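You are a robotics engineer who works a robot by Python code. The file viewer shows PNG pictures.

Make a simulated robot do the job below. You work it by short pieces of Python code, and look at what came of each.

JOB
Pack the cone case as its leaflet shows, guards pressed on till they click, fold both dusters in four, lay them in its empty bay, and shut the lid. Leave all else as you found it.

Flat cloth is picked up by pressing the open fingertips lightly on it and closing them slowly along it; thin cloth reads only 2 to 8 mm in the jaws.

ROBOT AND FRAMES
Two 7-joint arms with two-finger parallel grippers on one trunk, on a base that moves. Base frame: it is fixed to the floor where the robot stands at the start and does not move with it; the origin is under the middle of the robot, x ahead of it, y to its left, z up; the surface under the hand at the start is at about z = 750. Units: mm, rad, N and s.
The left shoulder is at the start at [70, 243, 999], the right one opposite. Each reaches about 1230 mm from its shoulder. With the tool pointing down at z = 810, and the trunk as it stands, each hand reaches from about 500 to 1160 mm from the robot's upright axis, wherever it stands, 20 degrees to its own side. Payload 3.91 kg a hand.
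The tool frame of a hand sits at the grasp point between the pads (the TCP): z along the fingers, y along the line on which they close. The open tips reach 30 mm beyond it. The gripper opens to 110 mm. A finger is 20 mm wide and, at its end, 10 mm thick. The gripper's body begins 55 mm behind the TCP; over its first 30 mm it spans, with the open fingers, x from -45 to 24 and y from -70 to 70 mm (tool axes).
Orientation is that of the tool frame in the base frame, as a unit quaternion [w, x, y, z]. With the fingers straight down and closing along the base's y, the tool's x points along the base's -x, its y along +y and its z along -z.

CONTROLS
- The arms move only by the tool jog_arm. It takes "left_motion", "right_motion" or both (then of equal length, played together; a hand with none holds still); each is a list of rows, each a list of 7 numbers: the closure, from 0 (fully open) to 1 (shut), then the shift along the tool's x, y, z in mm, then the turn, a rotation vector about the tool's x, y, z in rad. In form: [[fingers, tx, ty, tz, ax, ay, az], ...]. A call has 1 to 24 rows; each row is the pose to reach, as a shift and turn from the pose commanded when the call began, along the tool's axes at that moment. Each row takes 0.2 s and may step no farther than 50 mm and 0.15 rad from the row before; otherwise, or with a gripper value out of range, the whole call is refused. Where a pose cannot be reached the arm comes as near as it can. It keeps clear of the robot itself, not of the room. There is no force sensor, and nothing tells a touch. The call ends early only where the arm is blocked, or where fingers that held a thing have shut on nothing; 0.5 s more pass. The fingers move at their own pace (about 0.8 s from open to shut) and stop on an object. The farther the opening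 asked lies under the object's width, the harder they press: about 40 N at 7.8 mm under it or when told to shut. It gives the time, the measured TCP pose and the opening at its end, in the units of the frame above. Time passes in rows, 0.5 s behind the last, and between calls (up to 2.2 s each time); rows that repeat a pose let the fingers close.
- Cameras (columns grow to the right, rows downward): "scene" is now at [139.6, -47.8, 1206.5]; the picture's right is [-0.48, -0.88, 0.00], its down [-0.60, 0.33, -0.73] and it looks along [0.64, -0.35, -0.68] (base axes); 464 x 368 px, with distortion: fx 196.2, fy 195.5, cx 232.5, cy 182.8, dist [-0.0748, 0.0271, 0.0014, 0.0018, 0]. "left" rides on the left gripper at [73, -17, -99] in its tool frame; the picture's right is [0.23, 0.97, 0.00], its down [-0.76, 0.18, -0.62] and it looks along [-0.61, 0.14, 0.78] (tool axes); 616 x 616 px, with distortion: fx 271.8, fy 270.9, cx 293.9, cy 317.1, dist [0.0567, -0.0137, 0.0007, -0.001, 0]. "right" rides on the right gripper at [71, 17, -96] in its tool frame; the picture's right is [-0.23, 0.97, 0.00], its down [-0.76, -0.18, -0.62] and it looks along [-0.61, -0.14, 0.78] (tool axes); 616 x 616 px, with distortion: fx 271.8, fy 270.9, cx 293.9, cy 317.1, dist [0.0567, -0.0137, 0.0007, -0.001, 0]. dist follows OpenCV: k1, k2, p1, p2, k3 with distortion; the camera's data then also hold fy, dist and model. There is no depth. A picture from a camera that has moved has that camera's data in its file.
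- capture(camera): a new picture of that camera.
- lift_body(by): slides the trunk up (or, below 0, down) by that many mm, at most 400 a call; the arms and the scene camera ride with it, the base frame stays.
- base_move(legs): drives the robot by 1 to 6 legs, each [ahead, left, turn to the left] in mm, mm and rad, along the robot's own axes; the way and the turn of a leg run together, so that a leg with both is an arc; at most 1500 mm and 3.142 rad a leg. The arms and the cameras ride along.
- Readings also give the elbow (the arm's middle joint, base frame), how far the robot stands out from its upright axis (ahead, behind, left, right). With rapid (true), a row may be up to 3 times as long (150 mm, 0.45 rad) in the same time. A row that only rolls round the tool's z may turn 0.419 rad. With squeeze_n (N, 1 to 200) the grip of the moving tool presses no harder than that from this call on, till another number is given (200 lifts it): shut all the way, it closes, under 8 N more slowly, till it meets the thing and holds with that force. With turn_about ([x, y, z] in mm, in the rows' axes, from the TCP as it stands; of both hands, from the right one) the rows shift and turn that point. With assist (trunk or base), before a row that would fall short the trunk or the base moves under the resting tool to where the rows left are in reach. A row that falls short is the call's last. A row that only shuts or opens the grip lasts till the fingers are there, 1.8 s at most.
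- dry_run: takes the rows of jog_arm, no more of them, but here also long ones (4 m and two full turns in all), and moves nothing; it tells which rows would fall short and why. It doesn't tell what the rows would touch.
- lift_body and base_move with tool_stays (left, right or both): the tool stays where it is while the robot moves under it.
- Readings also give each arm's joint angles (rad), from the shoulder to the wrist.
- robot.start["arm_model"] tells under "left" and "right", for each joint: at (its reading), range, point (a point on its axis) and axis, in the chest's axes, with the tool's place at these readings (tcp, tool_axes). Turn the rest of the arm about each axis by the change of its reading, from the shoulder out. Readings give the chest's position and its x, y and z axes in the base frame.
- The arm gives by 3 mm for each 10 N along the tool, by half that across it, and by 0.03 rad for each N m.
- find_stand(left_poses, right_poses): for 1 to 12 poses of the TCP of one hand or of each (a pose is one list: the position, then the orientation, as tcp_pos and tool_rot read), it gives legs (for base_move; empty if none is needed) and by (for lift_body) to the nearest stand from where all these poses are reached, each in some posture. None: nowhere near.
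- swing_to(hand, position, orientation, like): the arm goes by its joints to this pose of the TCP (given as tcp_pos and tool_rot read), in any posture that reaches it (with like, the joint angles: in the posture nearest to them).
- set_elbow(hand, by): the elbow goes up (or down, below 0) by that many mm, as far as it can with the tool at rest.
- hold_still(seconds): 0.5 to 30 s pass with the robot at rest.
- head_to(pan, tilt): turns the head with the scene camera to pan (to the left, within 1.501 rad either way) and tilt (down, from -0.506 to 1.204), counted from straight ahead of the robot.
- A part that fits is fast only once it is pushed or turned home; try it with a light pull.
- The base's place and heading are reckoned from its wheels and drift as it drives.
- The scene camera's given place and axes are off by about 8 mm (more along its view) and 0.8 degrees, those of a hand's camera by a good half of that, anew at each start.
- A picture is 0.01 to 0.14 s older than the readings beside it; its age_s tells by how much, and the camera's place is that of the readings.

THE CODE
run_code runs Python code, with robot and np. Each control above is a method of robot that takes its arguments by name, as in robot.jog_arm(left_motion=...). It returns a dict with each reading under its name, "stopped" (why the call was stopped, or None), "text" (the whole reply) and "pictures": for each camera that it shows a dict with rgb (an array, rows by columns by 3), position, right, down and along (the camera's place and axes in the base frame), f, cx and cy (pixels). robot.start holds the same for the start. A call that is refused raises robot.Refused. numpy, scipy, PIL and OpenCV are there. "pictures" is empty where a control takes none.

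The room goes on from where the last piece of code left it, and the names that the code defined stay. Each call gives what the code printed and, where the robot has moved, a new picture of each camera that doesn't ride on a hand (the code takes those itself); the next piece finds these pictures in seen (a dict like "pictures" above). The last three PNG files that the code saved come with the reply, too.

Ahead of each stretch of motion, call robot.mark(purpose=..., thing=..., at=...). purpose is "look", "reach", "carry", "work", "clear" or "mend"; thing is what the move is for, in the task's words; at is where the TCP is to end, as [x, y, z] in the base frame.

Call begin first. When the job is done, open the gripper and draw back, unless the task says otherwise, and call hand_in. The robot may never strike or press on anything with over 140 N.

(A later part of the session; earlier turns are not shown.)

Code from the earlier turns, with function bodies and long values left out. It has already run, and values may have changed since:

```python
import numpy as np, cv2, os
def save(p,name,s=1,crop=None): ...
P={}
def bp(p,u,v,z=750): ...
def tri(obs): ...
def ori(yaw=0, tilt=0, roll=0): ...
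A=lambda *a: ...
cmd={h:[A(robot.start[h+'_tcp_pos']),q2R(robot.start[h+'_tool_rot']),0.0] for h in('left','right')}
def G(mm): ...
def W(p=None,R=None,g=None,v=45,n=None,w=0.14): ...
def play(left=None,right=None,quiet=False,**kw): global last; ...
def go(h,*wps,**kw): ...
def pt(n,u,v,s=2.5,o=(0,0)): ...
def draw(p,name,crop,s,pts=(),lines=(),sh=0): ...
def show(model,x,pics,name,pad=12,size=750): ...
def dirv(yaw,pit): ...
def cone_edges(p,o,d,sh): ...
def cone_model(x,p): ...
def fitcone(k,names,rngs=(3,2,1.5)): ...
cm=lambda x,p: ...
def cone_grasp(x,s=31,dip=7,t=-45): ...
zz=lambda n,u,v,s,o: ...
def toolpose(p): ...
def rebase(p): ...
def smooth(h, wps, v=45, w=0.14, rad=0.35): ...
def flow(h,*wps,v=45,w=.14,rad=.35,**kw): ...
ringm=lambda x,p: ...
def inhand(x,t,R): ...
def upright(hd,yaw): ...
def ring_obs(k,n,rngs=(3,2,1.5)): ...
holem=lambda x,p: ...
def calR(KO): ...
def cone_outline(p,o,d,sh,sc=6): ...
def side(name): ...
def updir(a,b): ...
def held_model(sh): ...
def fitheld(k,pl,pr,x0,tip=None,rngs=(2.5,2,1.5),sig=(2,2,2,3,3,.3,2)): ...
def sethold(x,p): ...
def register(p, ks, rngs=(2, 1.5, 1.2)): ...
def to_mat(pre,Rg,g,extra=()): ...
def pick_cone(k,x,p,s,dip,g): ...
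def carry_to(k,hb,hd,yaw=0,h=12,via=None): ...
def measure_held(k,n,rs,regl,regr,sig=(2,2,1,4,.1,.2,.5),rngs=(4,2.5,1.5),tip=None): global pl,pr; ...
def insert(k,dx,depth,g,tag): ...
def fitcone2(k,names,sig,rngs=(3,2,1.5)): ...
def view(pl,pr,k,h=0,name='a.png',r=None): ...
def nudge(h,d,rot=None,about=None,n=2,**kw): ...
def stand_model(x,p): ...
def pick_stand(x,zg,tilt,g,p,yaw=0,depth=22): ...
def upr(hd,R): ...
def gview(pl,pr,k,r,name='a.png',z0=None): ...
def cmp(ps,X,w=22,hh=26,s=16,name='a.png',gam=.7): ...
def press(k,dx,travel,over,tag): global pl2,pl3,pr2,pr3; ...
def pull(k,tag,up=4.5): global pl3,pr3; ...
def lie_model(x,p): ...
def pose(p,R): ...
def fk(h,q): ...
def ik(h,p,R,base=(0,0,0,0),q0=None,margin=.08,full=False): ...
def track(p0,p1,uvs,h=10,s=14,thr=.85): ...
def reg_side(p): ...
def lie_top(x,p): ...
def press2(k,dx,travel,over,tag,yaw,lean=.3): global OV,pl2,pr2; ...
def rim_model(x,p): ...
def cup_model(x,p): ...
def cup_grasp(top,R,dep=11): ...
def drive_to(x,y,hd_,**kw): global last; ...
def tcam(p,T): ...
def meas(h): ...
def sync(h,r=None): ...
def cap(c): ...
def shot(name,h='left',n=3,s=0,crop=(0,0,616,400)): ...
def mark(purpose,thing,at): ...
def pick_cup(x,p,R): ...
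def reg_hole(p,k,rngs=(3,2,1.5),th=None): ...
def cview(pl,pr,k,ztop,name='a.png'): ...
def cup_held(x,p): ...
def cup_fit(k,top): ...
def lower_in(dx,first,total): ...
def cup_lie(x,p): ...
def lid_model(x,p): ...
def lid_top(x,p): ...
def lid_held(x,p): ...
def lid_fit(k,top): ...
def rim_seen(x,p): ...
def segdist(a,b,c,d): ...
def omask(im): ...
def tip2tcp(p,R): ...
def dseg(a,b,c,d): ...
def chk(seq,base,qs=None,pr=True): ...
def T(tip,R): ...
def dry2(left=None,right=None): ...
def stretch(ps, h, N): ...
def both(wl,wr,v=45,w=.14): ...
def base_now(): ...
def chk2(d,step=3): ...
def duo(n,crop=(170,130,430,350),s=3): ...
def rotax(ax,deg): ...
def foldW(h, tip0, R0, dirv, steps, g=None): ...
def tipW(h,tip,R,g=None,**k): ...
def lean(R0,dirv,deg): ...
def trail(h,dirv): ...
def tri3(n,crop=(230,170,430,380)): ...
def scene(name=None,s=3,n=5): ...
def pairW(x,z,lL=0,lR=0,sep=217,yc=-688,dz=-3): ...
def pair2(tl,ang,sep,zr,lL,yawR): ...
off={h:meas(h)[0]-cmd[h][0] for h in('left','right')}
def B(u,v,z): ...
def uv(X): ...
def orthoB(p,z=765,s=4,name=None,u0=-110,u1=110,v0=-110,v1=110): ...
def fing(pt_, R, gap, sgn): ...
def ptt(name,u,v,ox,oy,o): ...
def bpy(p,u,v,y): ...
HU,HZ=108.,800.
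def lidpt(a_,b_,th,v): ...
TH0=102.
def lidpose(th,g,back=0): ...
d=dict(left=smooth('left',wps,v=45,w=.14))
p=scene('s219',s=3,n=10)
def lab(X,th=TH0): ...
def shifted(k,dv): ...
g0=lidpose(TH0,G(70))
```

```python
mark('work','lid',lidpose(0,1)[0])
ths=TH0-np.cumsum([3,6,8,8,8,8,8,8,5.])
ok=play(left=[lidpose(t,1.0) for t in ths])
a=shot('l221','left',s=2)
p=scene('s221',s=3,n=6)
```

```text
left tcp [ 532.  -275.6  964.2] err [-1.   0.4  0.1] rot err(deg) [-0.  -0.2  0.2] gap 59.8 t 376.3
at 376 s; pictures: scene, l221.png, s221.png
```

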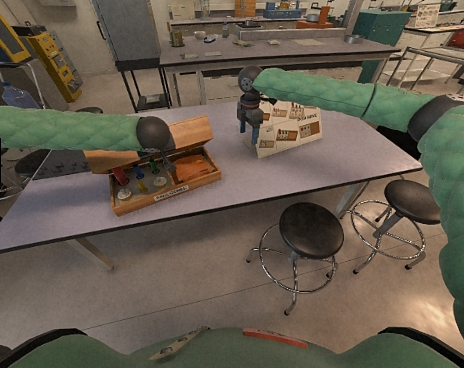

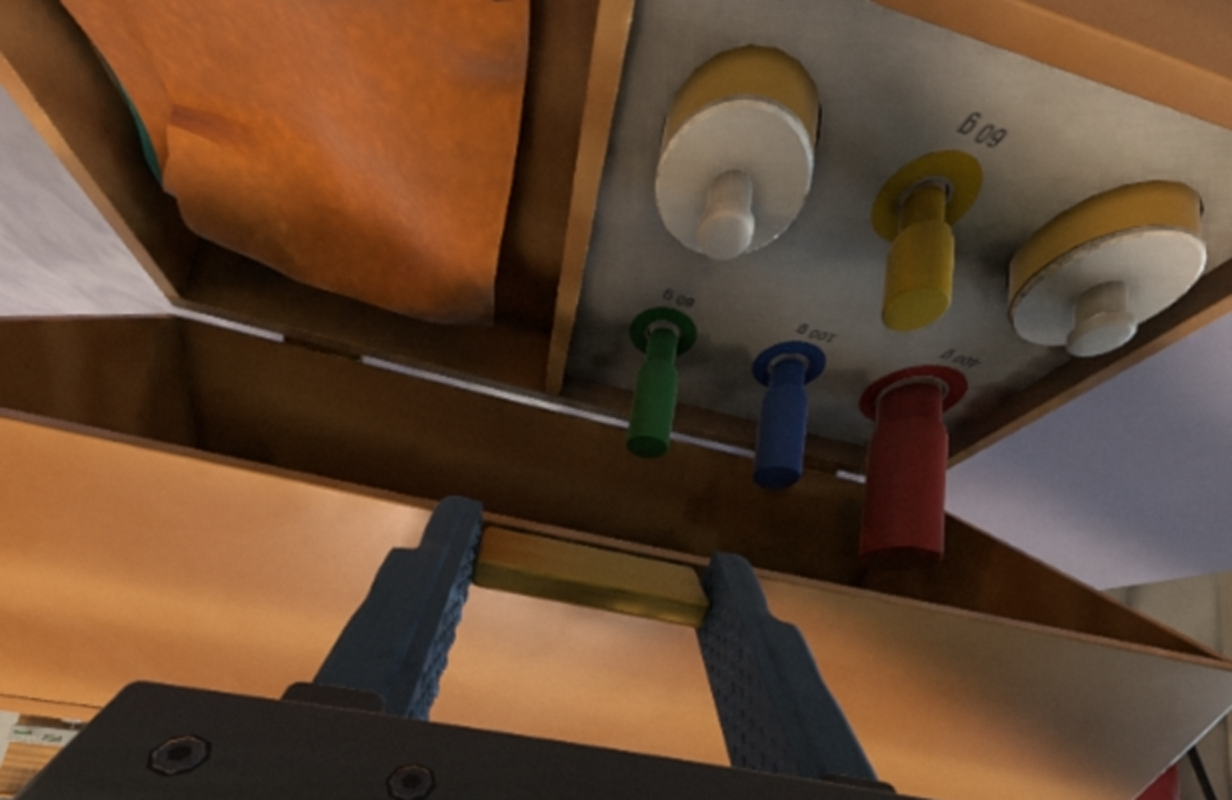

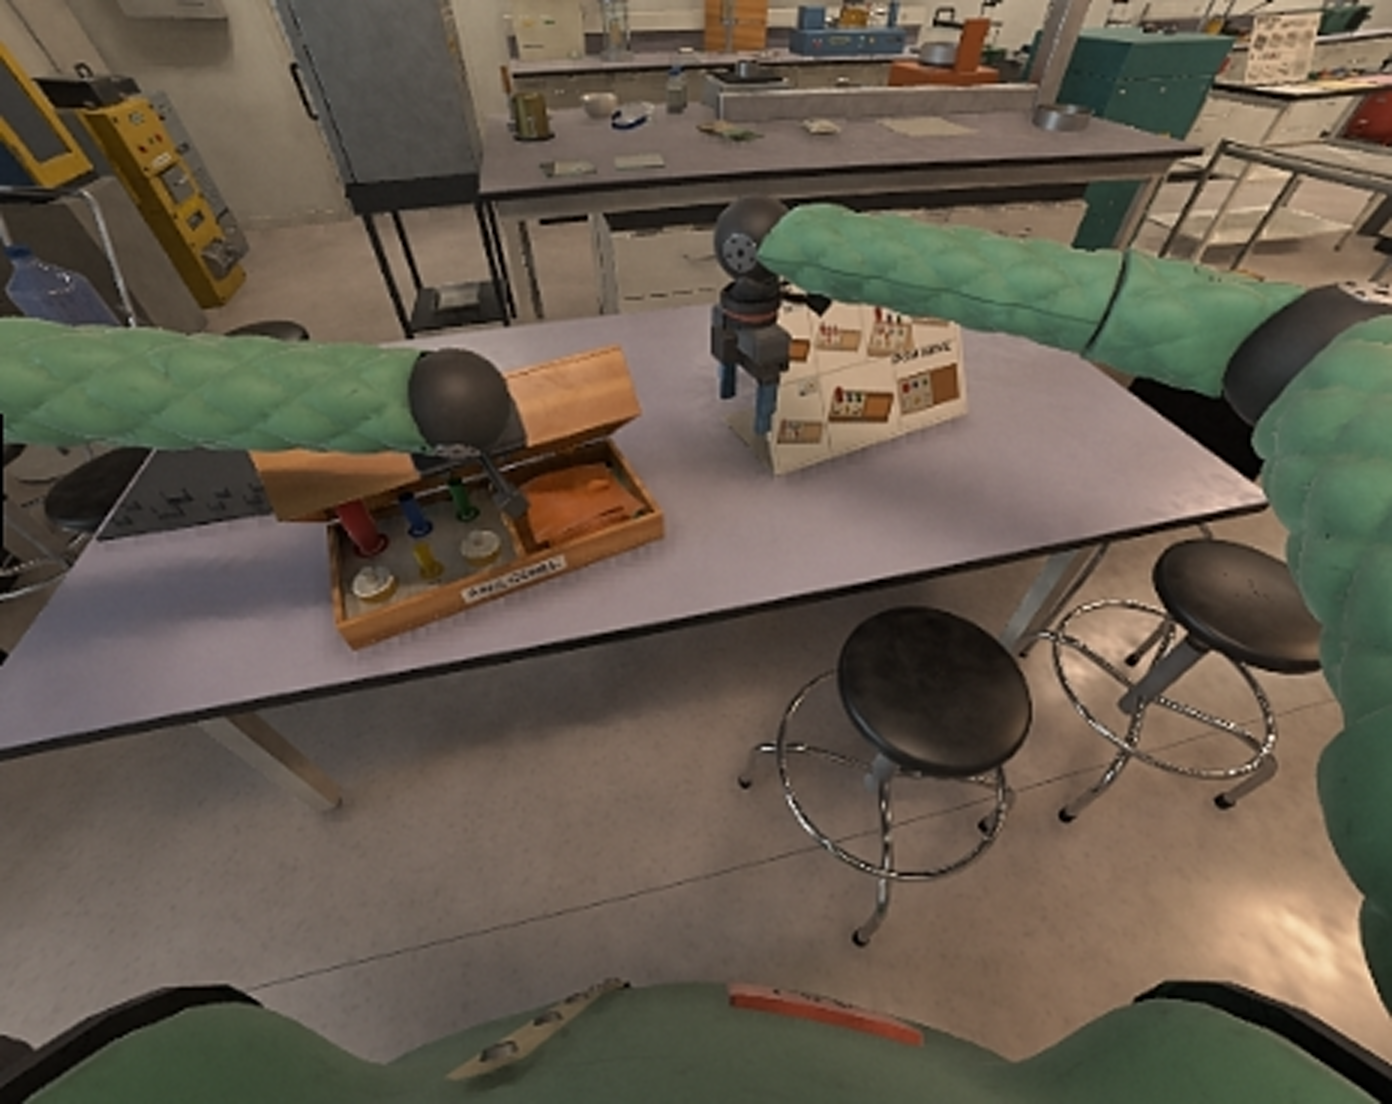

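```python
ths=[36,29,21,14,8,4,1.5,-0.4]
ok=play(left=[lidpose(t,1.0) for t in ths])
a=shot('l222','left',s=2)
b=shot('r222','right')
save(draw(b,None,(100,230,400,400),4),'r222c.png')
p=scene('s222',s=3,n=6)
```

```text
left tcp [ 473.5 -287.5  815.8] err [-0.7 -0.1 -0.8] rot err(deg) [-0.1  0.2  0.2] gap 59.8 t 378.3
at 378 s; pictures: scene, l222.png, r222c.png, s222.png
```

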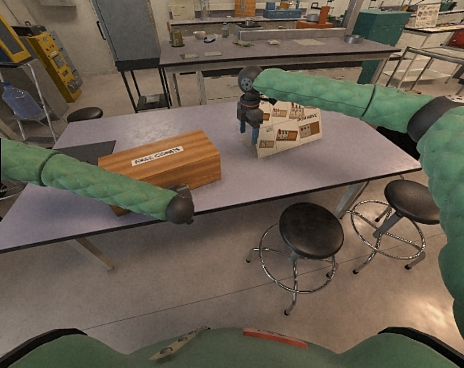

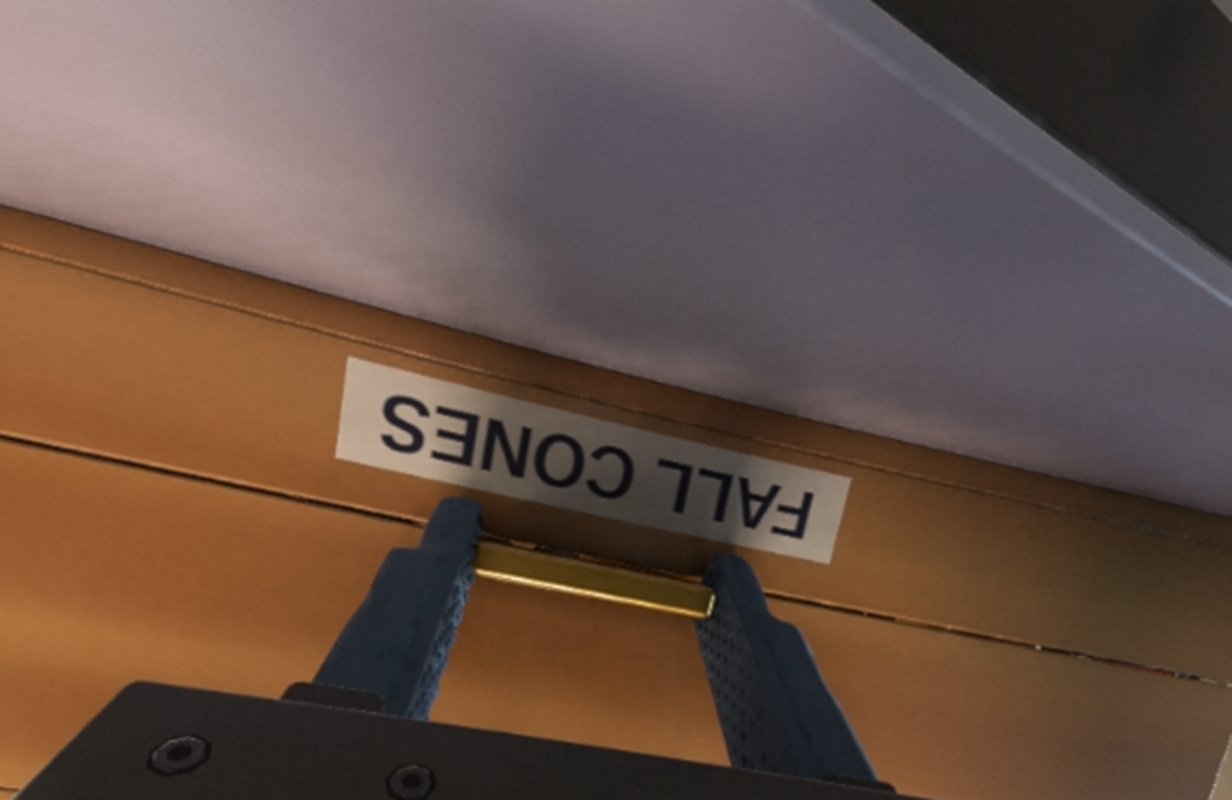

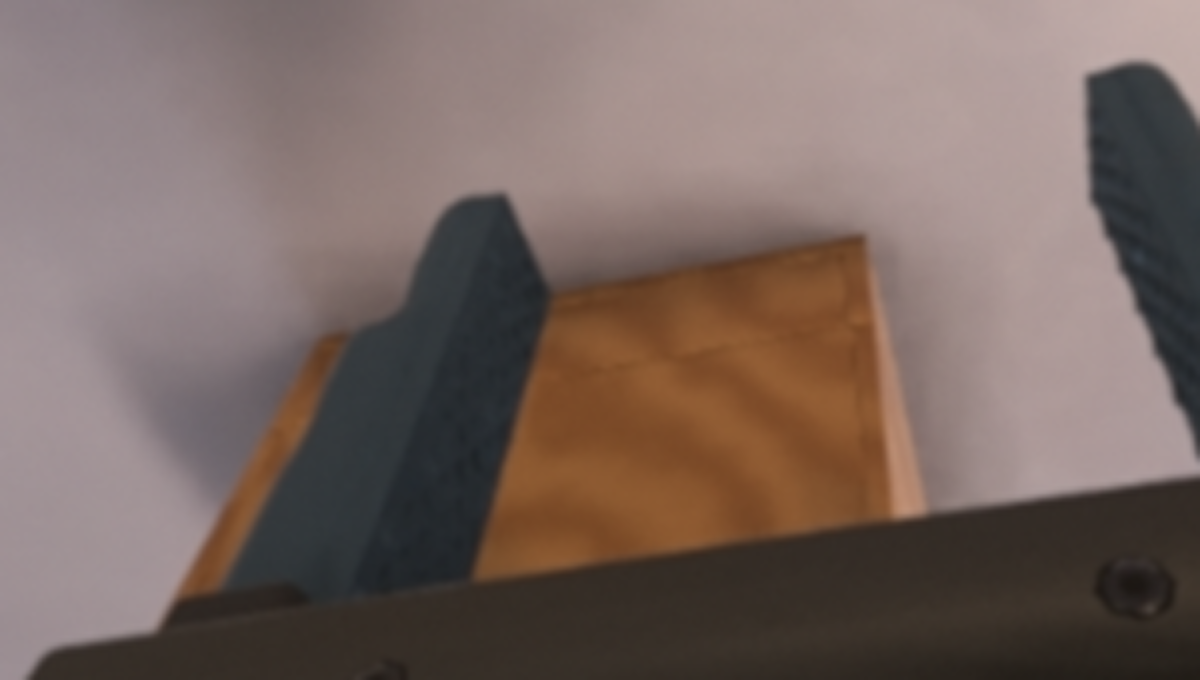

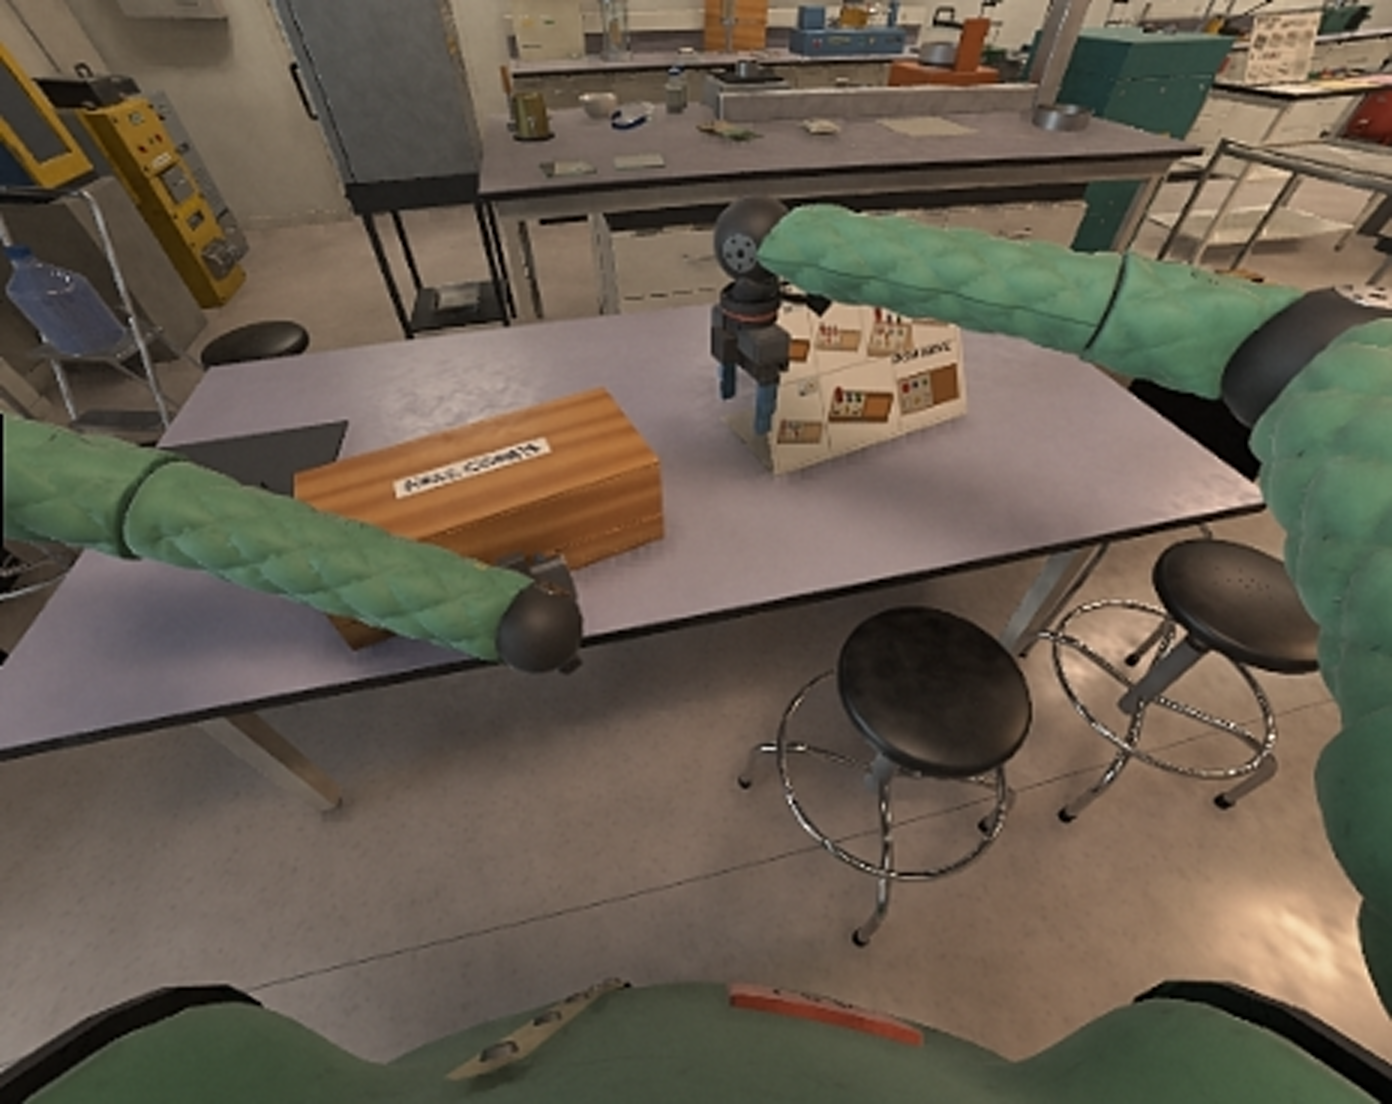

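```python
c=cmd['left']
st=[c[0],c[1],G(88)]
end=tip2tcp(B(-225,215,945),ori(11,35))
cs=cmd['left'];cmd['left']=st
rows=smooth('left',[W(c[0]-55*c[1][:,2]+A([0,0,10]),ori(11,55),G(100)),W(end,ori(11,35),0.0)],v=42,w=.12)
cmd['left']=cs
d=dict(left=[st]+rows);dry2(**d);chk2(d,2)
```

```text
8 left hand would fall short: row 5, 6, 7, 8 (row 5: joint 4 at its end (1 is at the shoulder); short by 32.0 mm and 0.07 rad; the last pose is in reach with the trunk moved by 250.0 mm; with assist the robot looks for a place from which the rows are in reach)
1 | l e0 j4 2.37 j5 0.28 j6 -1.80 j7 2.21 elb [435, 115, 1133] obs 305
3 | l e30 j4 2.43 j5 0.66 j6 -1.57 j7 2.53 elb [450, 14, 1321] obs 366
5 | l e78 j4 2.43 j5 0.95 j6 -1.36 j7 2.36 elb [409, 60, 1384] obs 408
7 | l e104 j4 2.43 j5 1.23 j6 -1.25 j7 2.11 elb [358, 127, 1416] obs 424
at 378 s; pictures: scene
```

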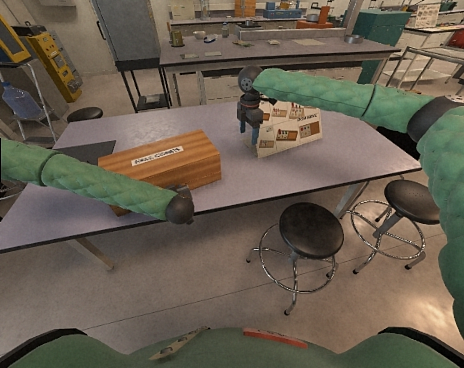

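```python
cs=cmd['left'];cmd['left']=st
rows=smooth('left',[tipW('left',B(-160,116,832),ori(11,50),G(100)),tipW('left',B(-175,60,1010),ori(11,15),0.0)],v=42,w=.12,rad=.3)
cmd['left']=cs
d=dict(left=[st]+rows);dry2(**d);chk2(d,1)
for r in rows: print(uv(r[0]+30*r[1][:,2]))
```

```text
9 every row is in reach
0 | l e0 j4 2.33 j5 0.24 j6 -1.78 j7 2.21 elb [435, 115, 1129] obs 299
1 | l e0 j4 2.37 j5 0.32 j6 -1.78 j7 2.21 elb [434, 117, 1134] obs 306
2 | l e0 j4 2.42 j5 0.47 j6 -1.77 j7 2.19 elb [434, 120, 1145] obs 315
3 | l e1 j4 2.43 j5 0.69 j6 -1.65 j7 2.25 elb [439, 103, 1218] obs 333
4 | l e0 j4 2.43 j5 0.87 j6 -1.60 j7 2.18 elb [431, 115, 1238] obs 348
5 | l e0 j4 2.40 j5 1.05 j6 -1.55 j7 2.10 elb [423, 123, 1256] obs 363
6 | l e0 j4 2.36 j5 1.23 j6 -1.52 j7 2.03 elb [417, 129, 1271] obs 375
7 | l e0 j4 2.31 j5 1.41 j6 -1.51 j7 1.95 elb [413, 131, 1283] obs 374
8 | l e0 j4 2.28 j5 1.51 j6 -1.51 j7 1.91 elb [411, 131, 1289] obs 376
[-126.5  116.8  813.2]
[-153.8  113.2  834.9]
[-161.9  104.6  864. ]
[-165.2   94.8  895.2]
[-167.8   84.7  927. ]
[-170.7   74.7  959.1]
[-173.7   64.7  991.5]
[-175.6   58.6 1011.2]
at 378 s; pictures: scene
```

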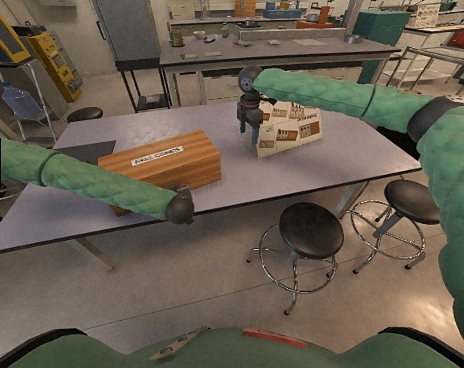

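```python
cs=cmd['left'];cmd['left']=st
rows=smooth('left',[tipW('left',B(-150,114,826),ori(11,48),G(100)),tipW('left',B(-175,45,1020),ori(11,12),0.0)],v=42,w=.12,rad=.3)
cmd['left']=cs
mark('clear','lid',rows[-1][0])
ok=play(left=[st]+rows,squeeze_n=200)
a=shot('l223','left',s=2)
p=scene('s223',s=3,n=8)
save(draw(p,None,(80,110,250,230),7),'s223c.png')
```

```text
left tcp [ 441.  -368.9 1049.8] err [ 0.8  0.9 -0.7] rot err(deg) [-0.2  0.2  0.2] gap 108.9 t 381.8
at 382 s; pictures: scene, l223.png, s223.png, s223c.png
```

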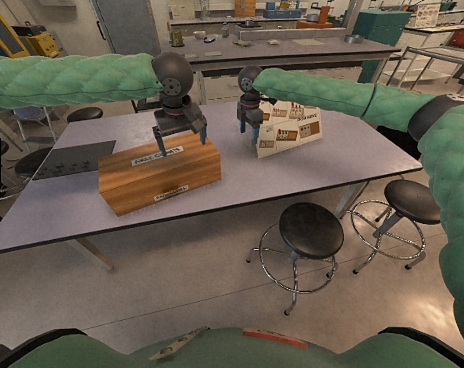

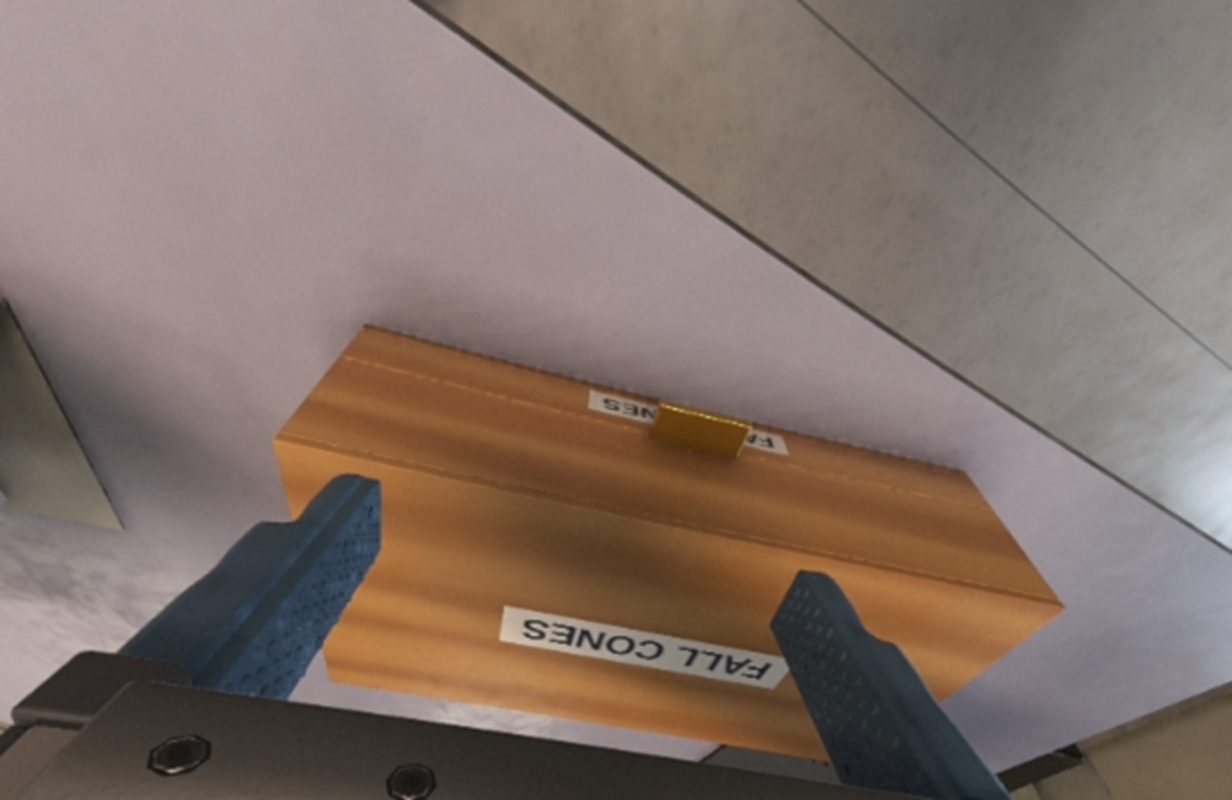

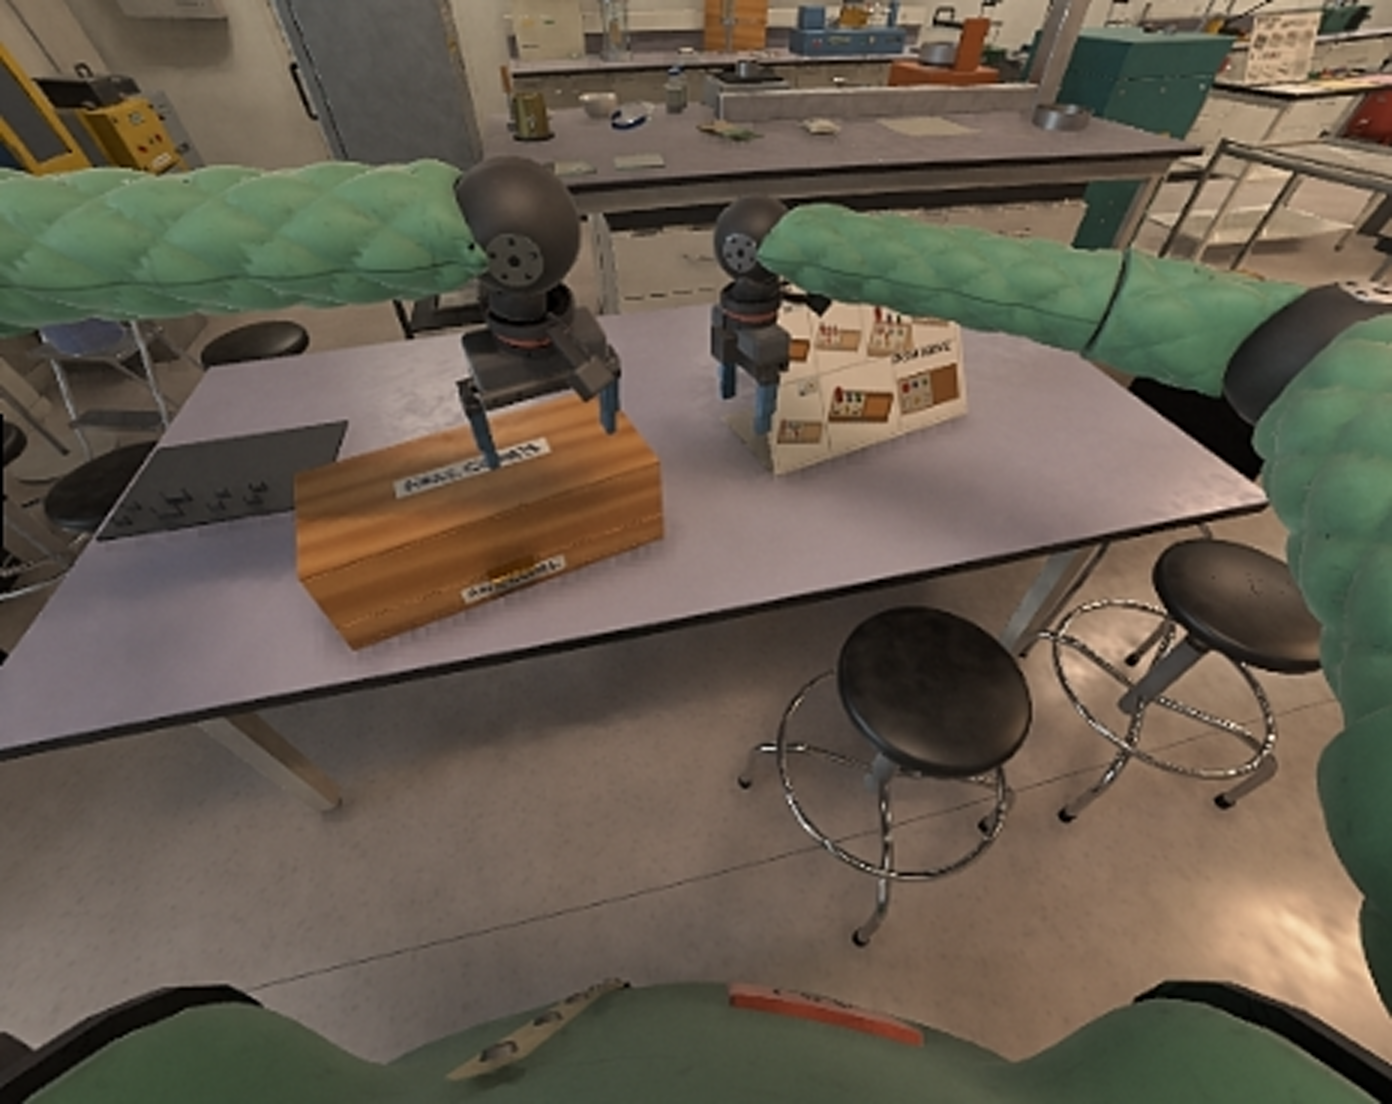

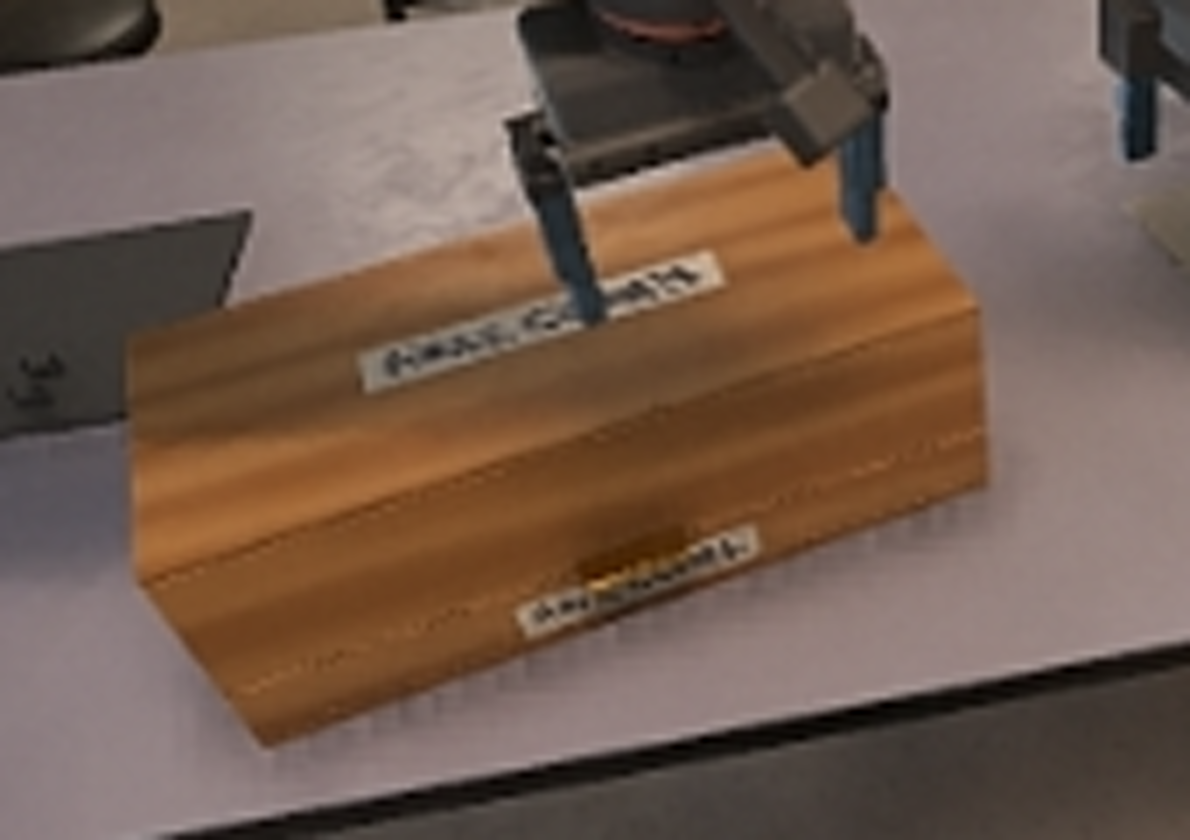

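Request:
hand_in()

```text
Handed in.
```

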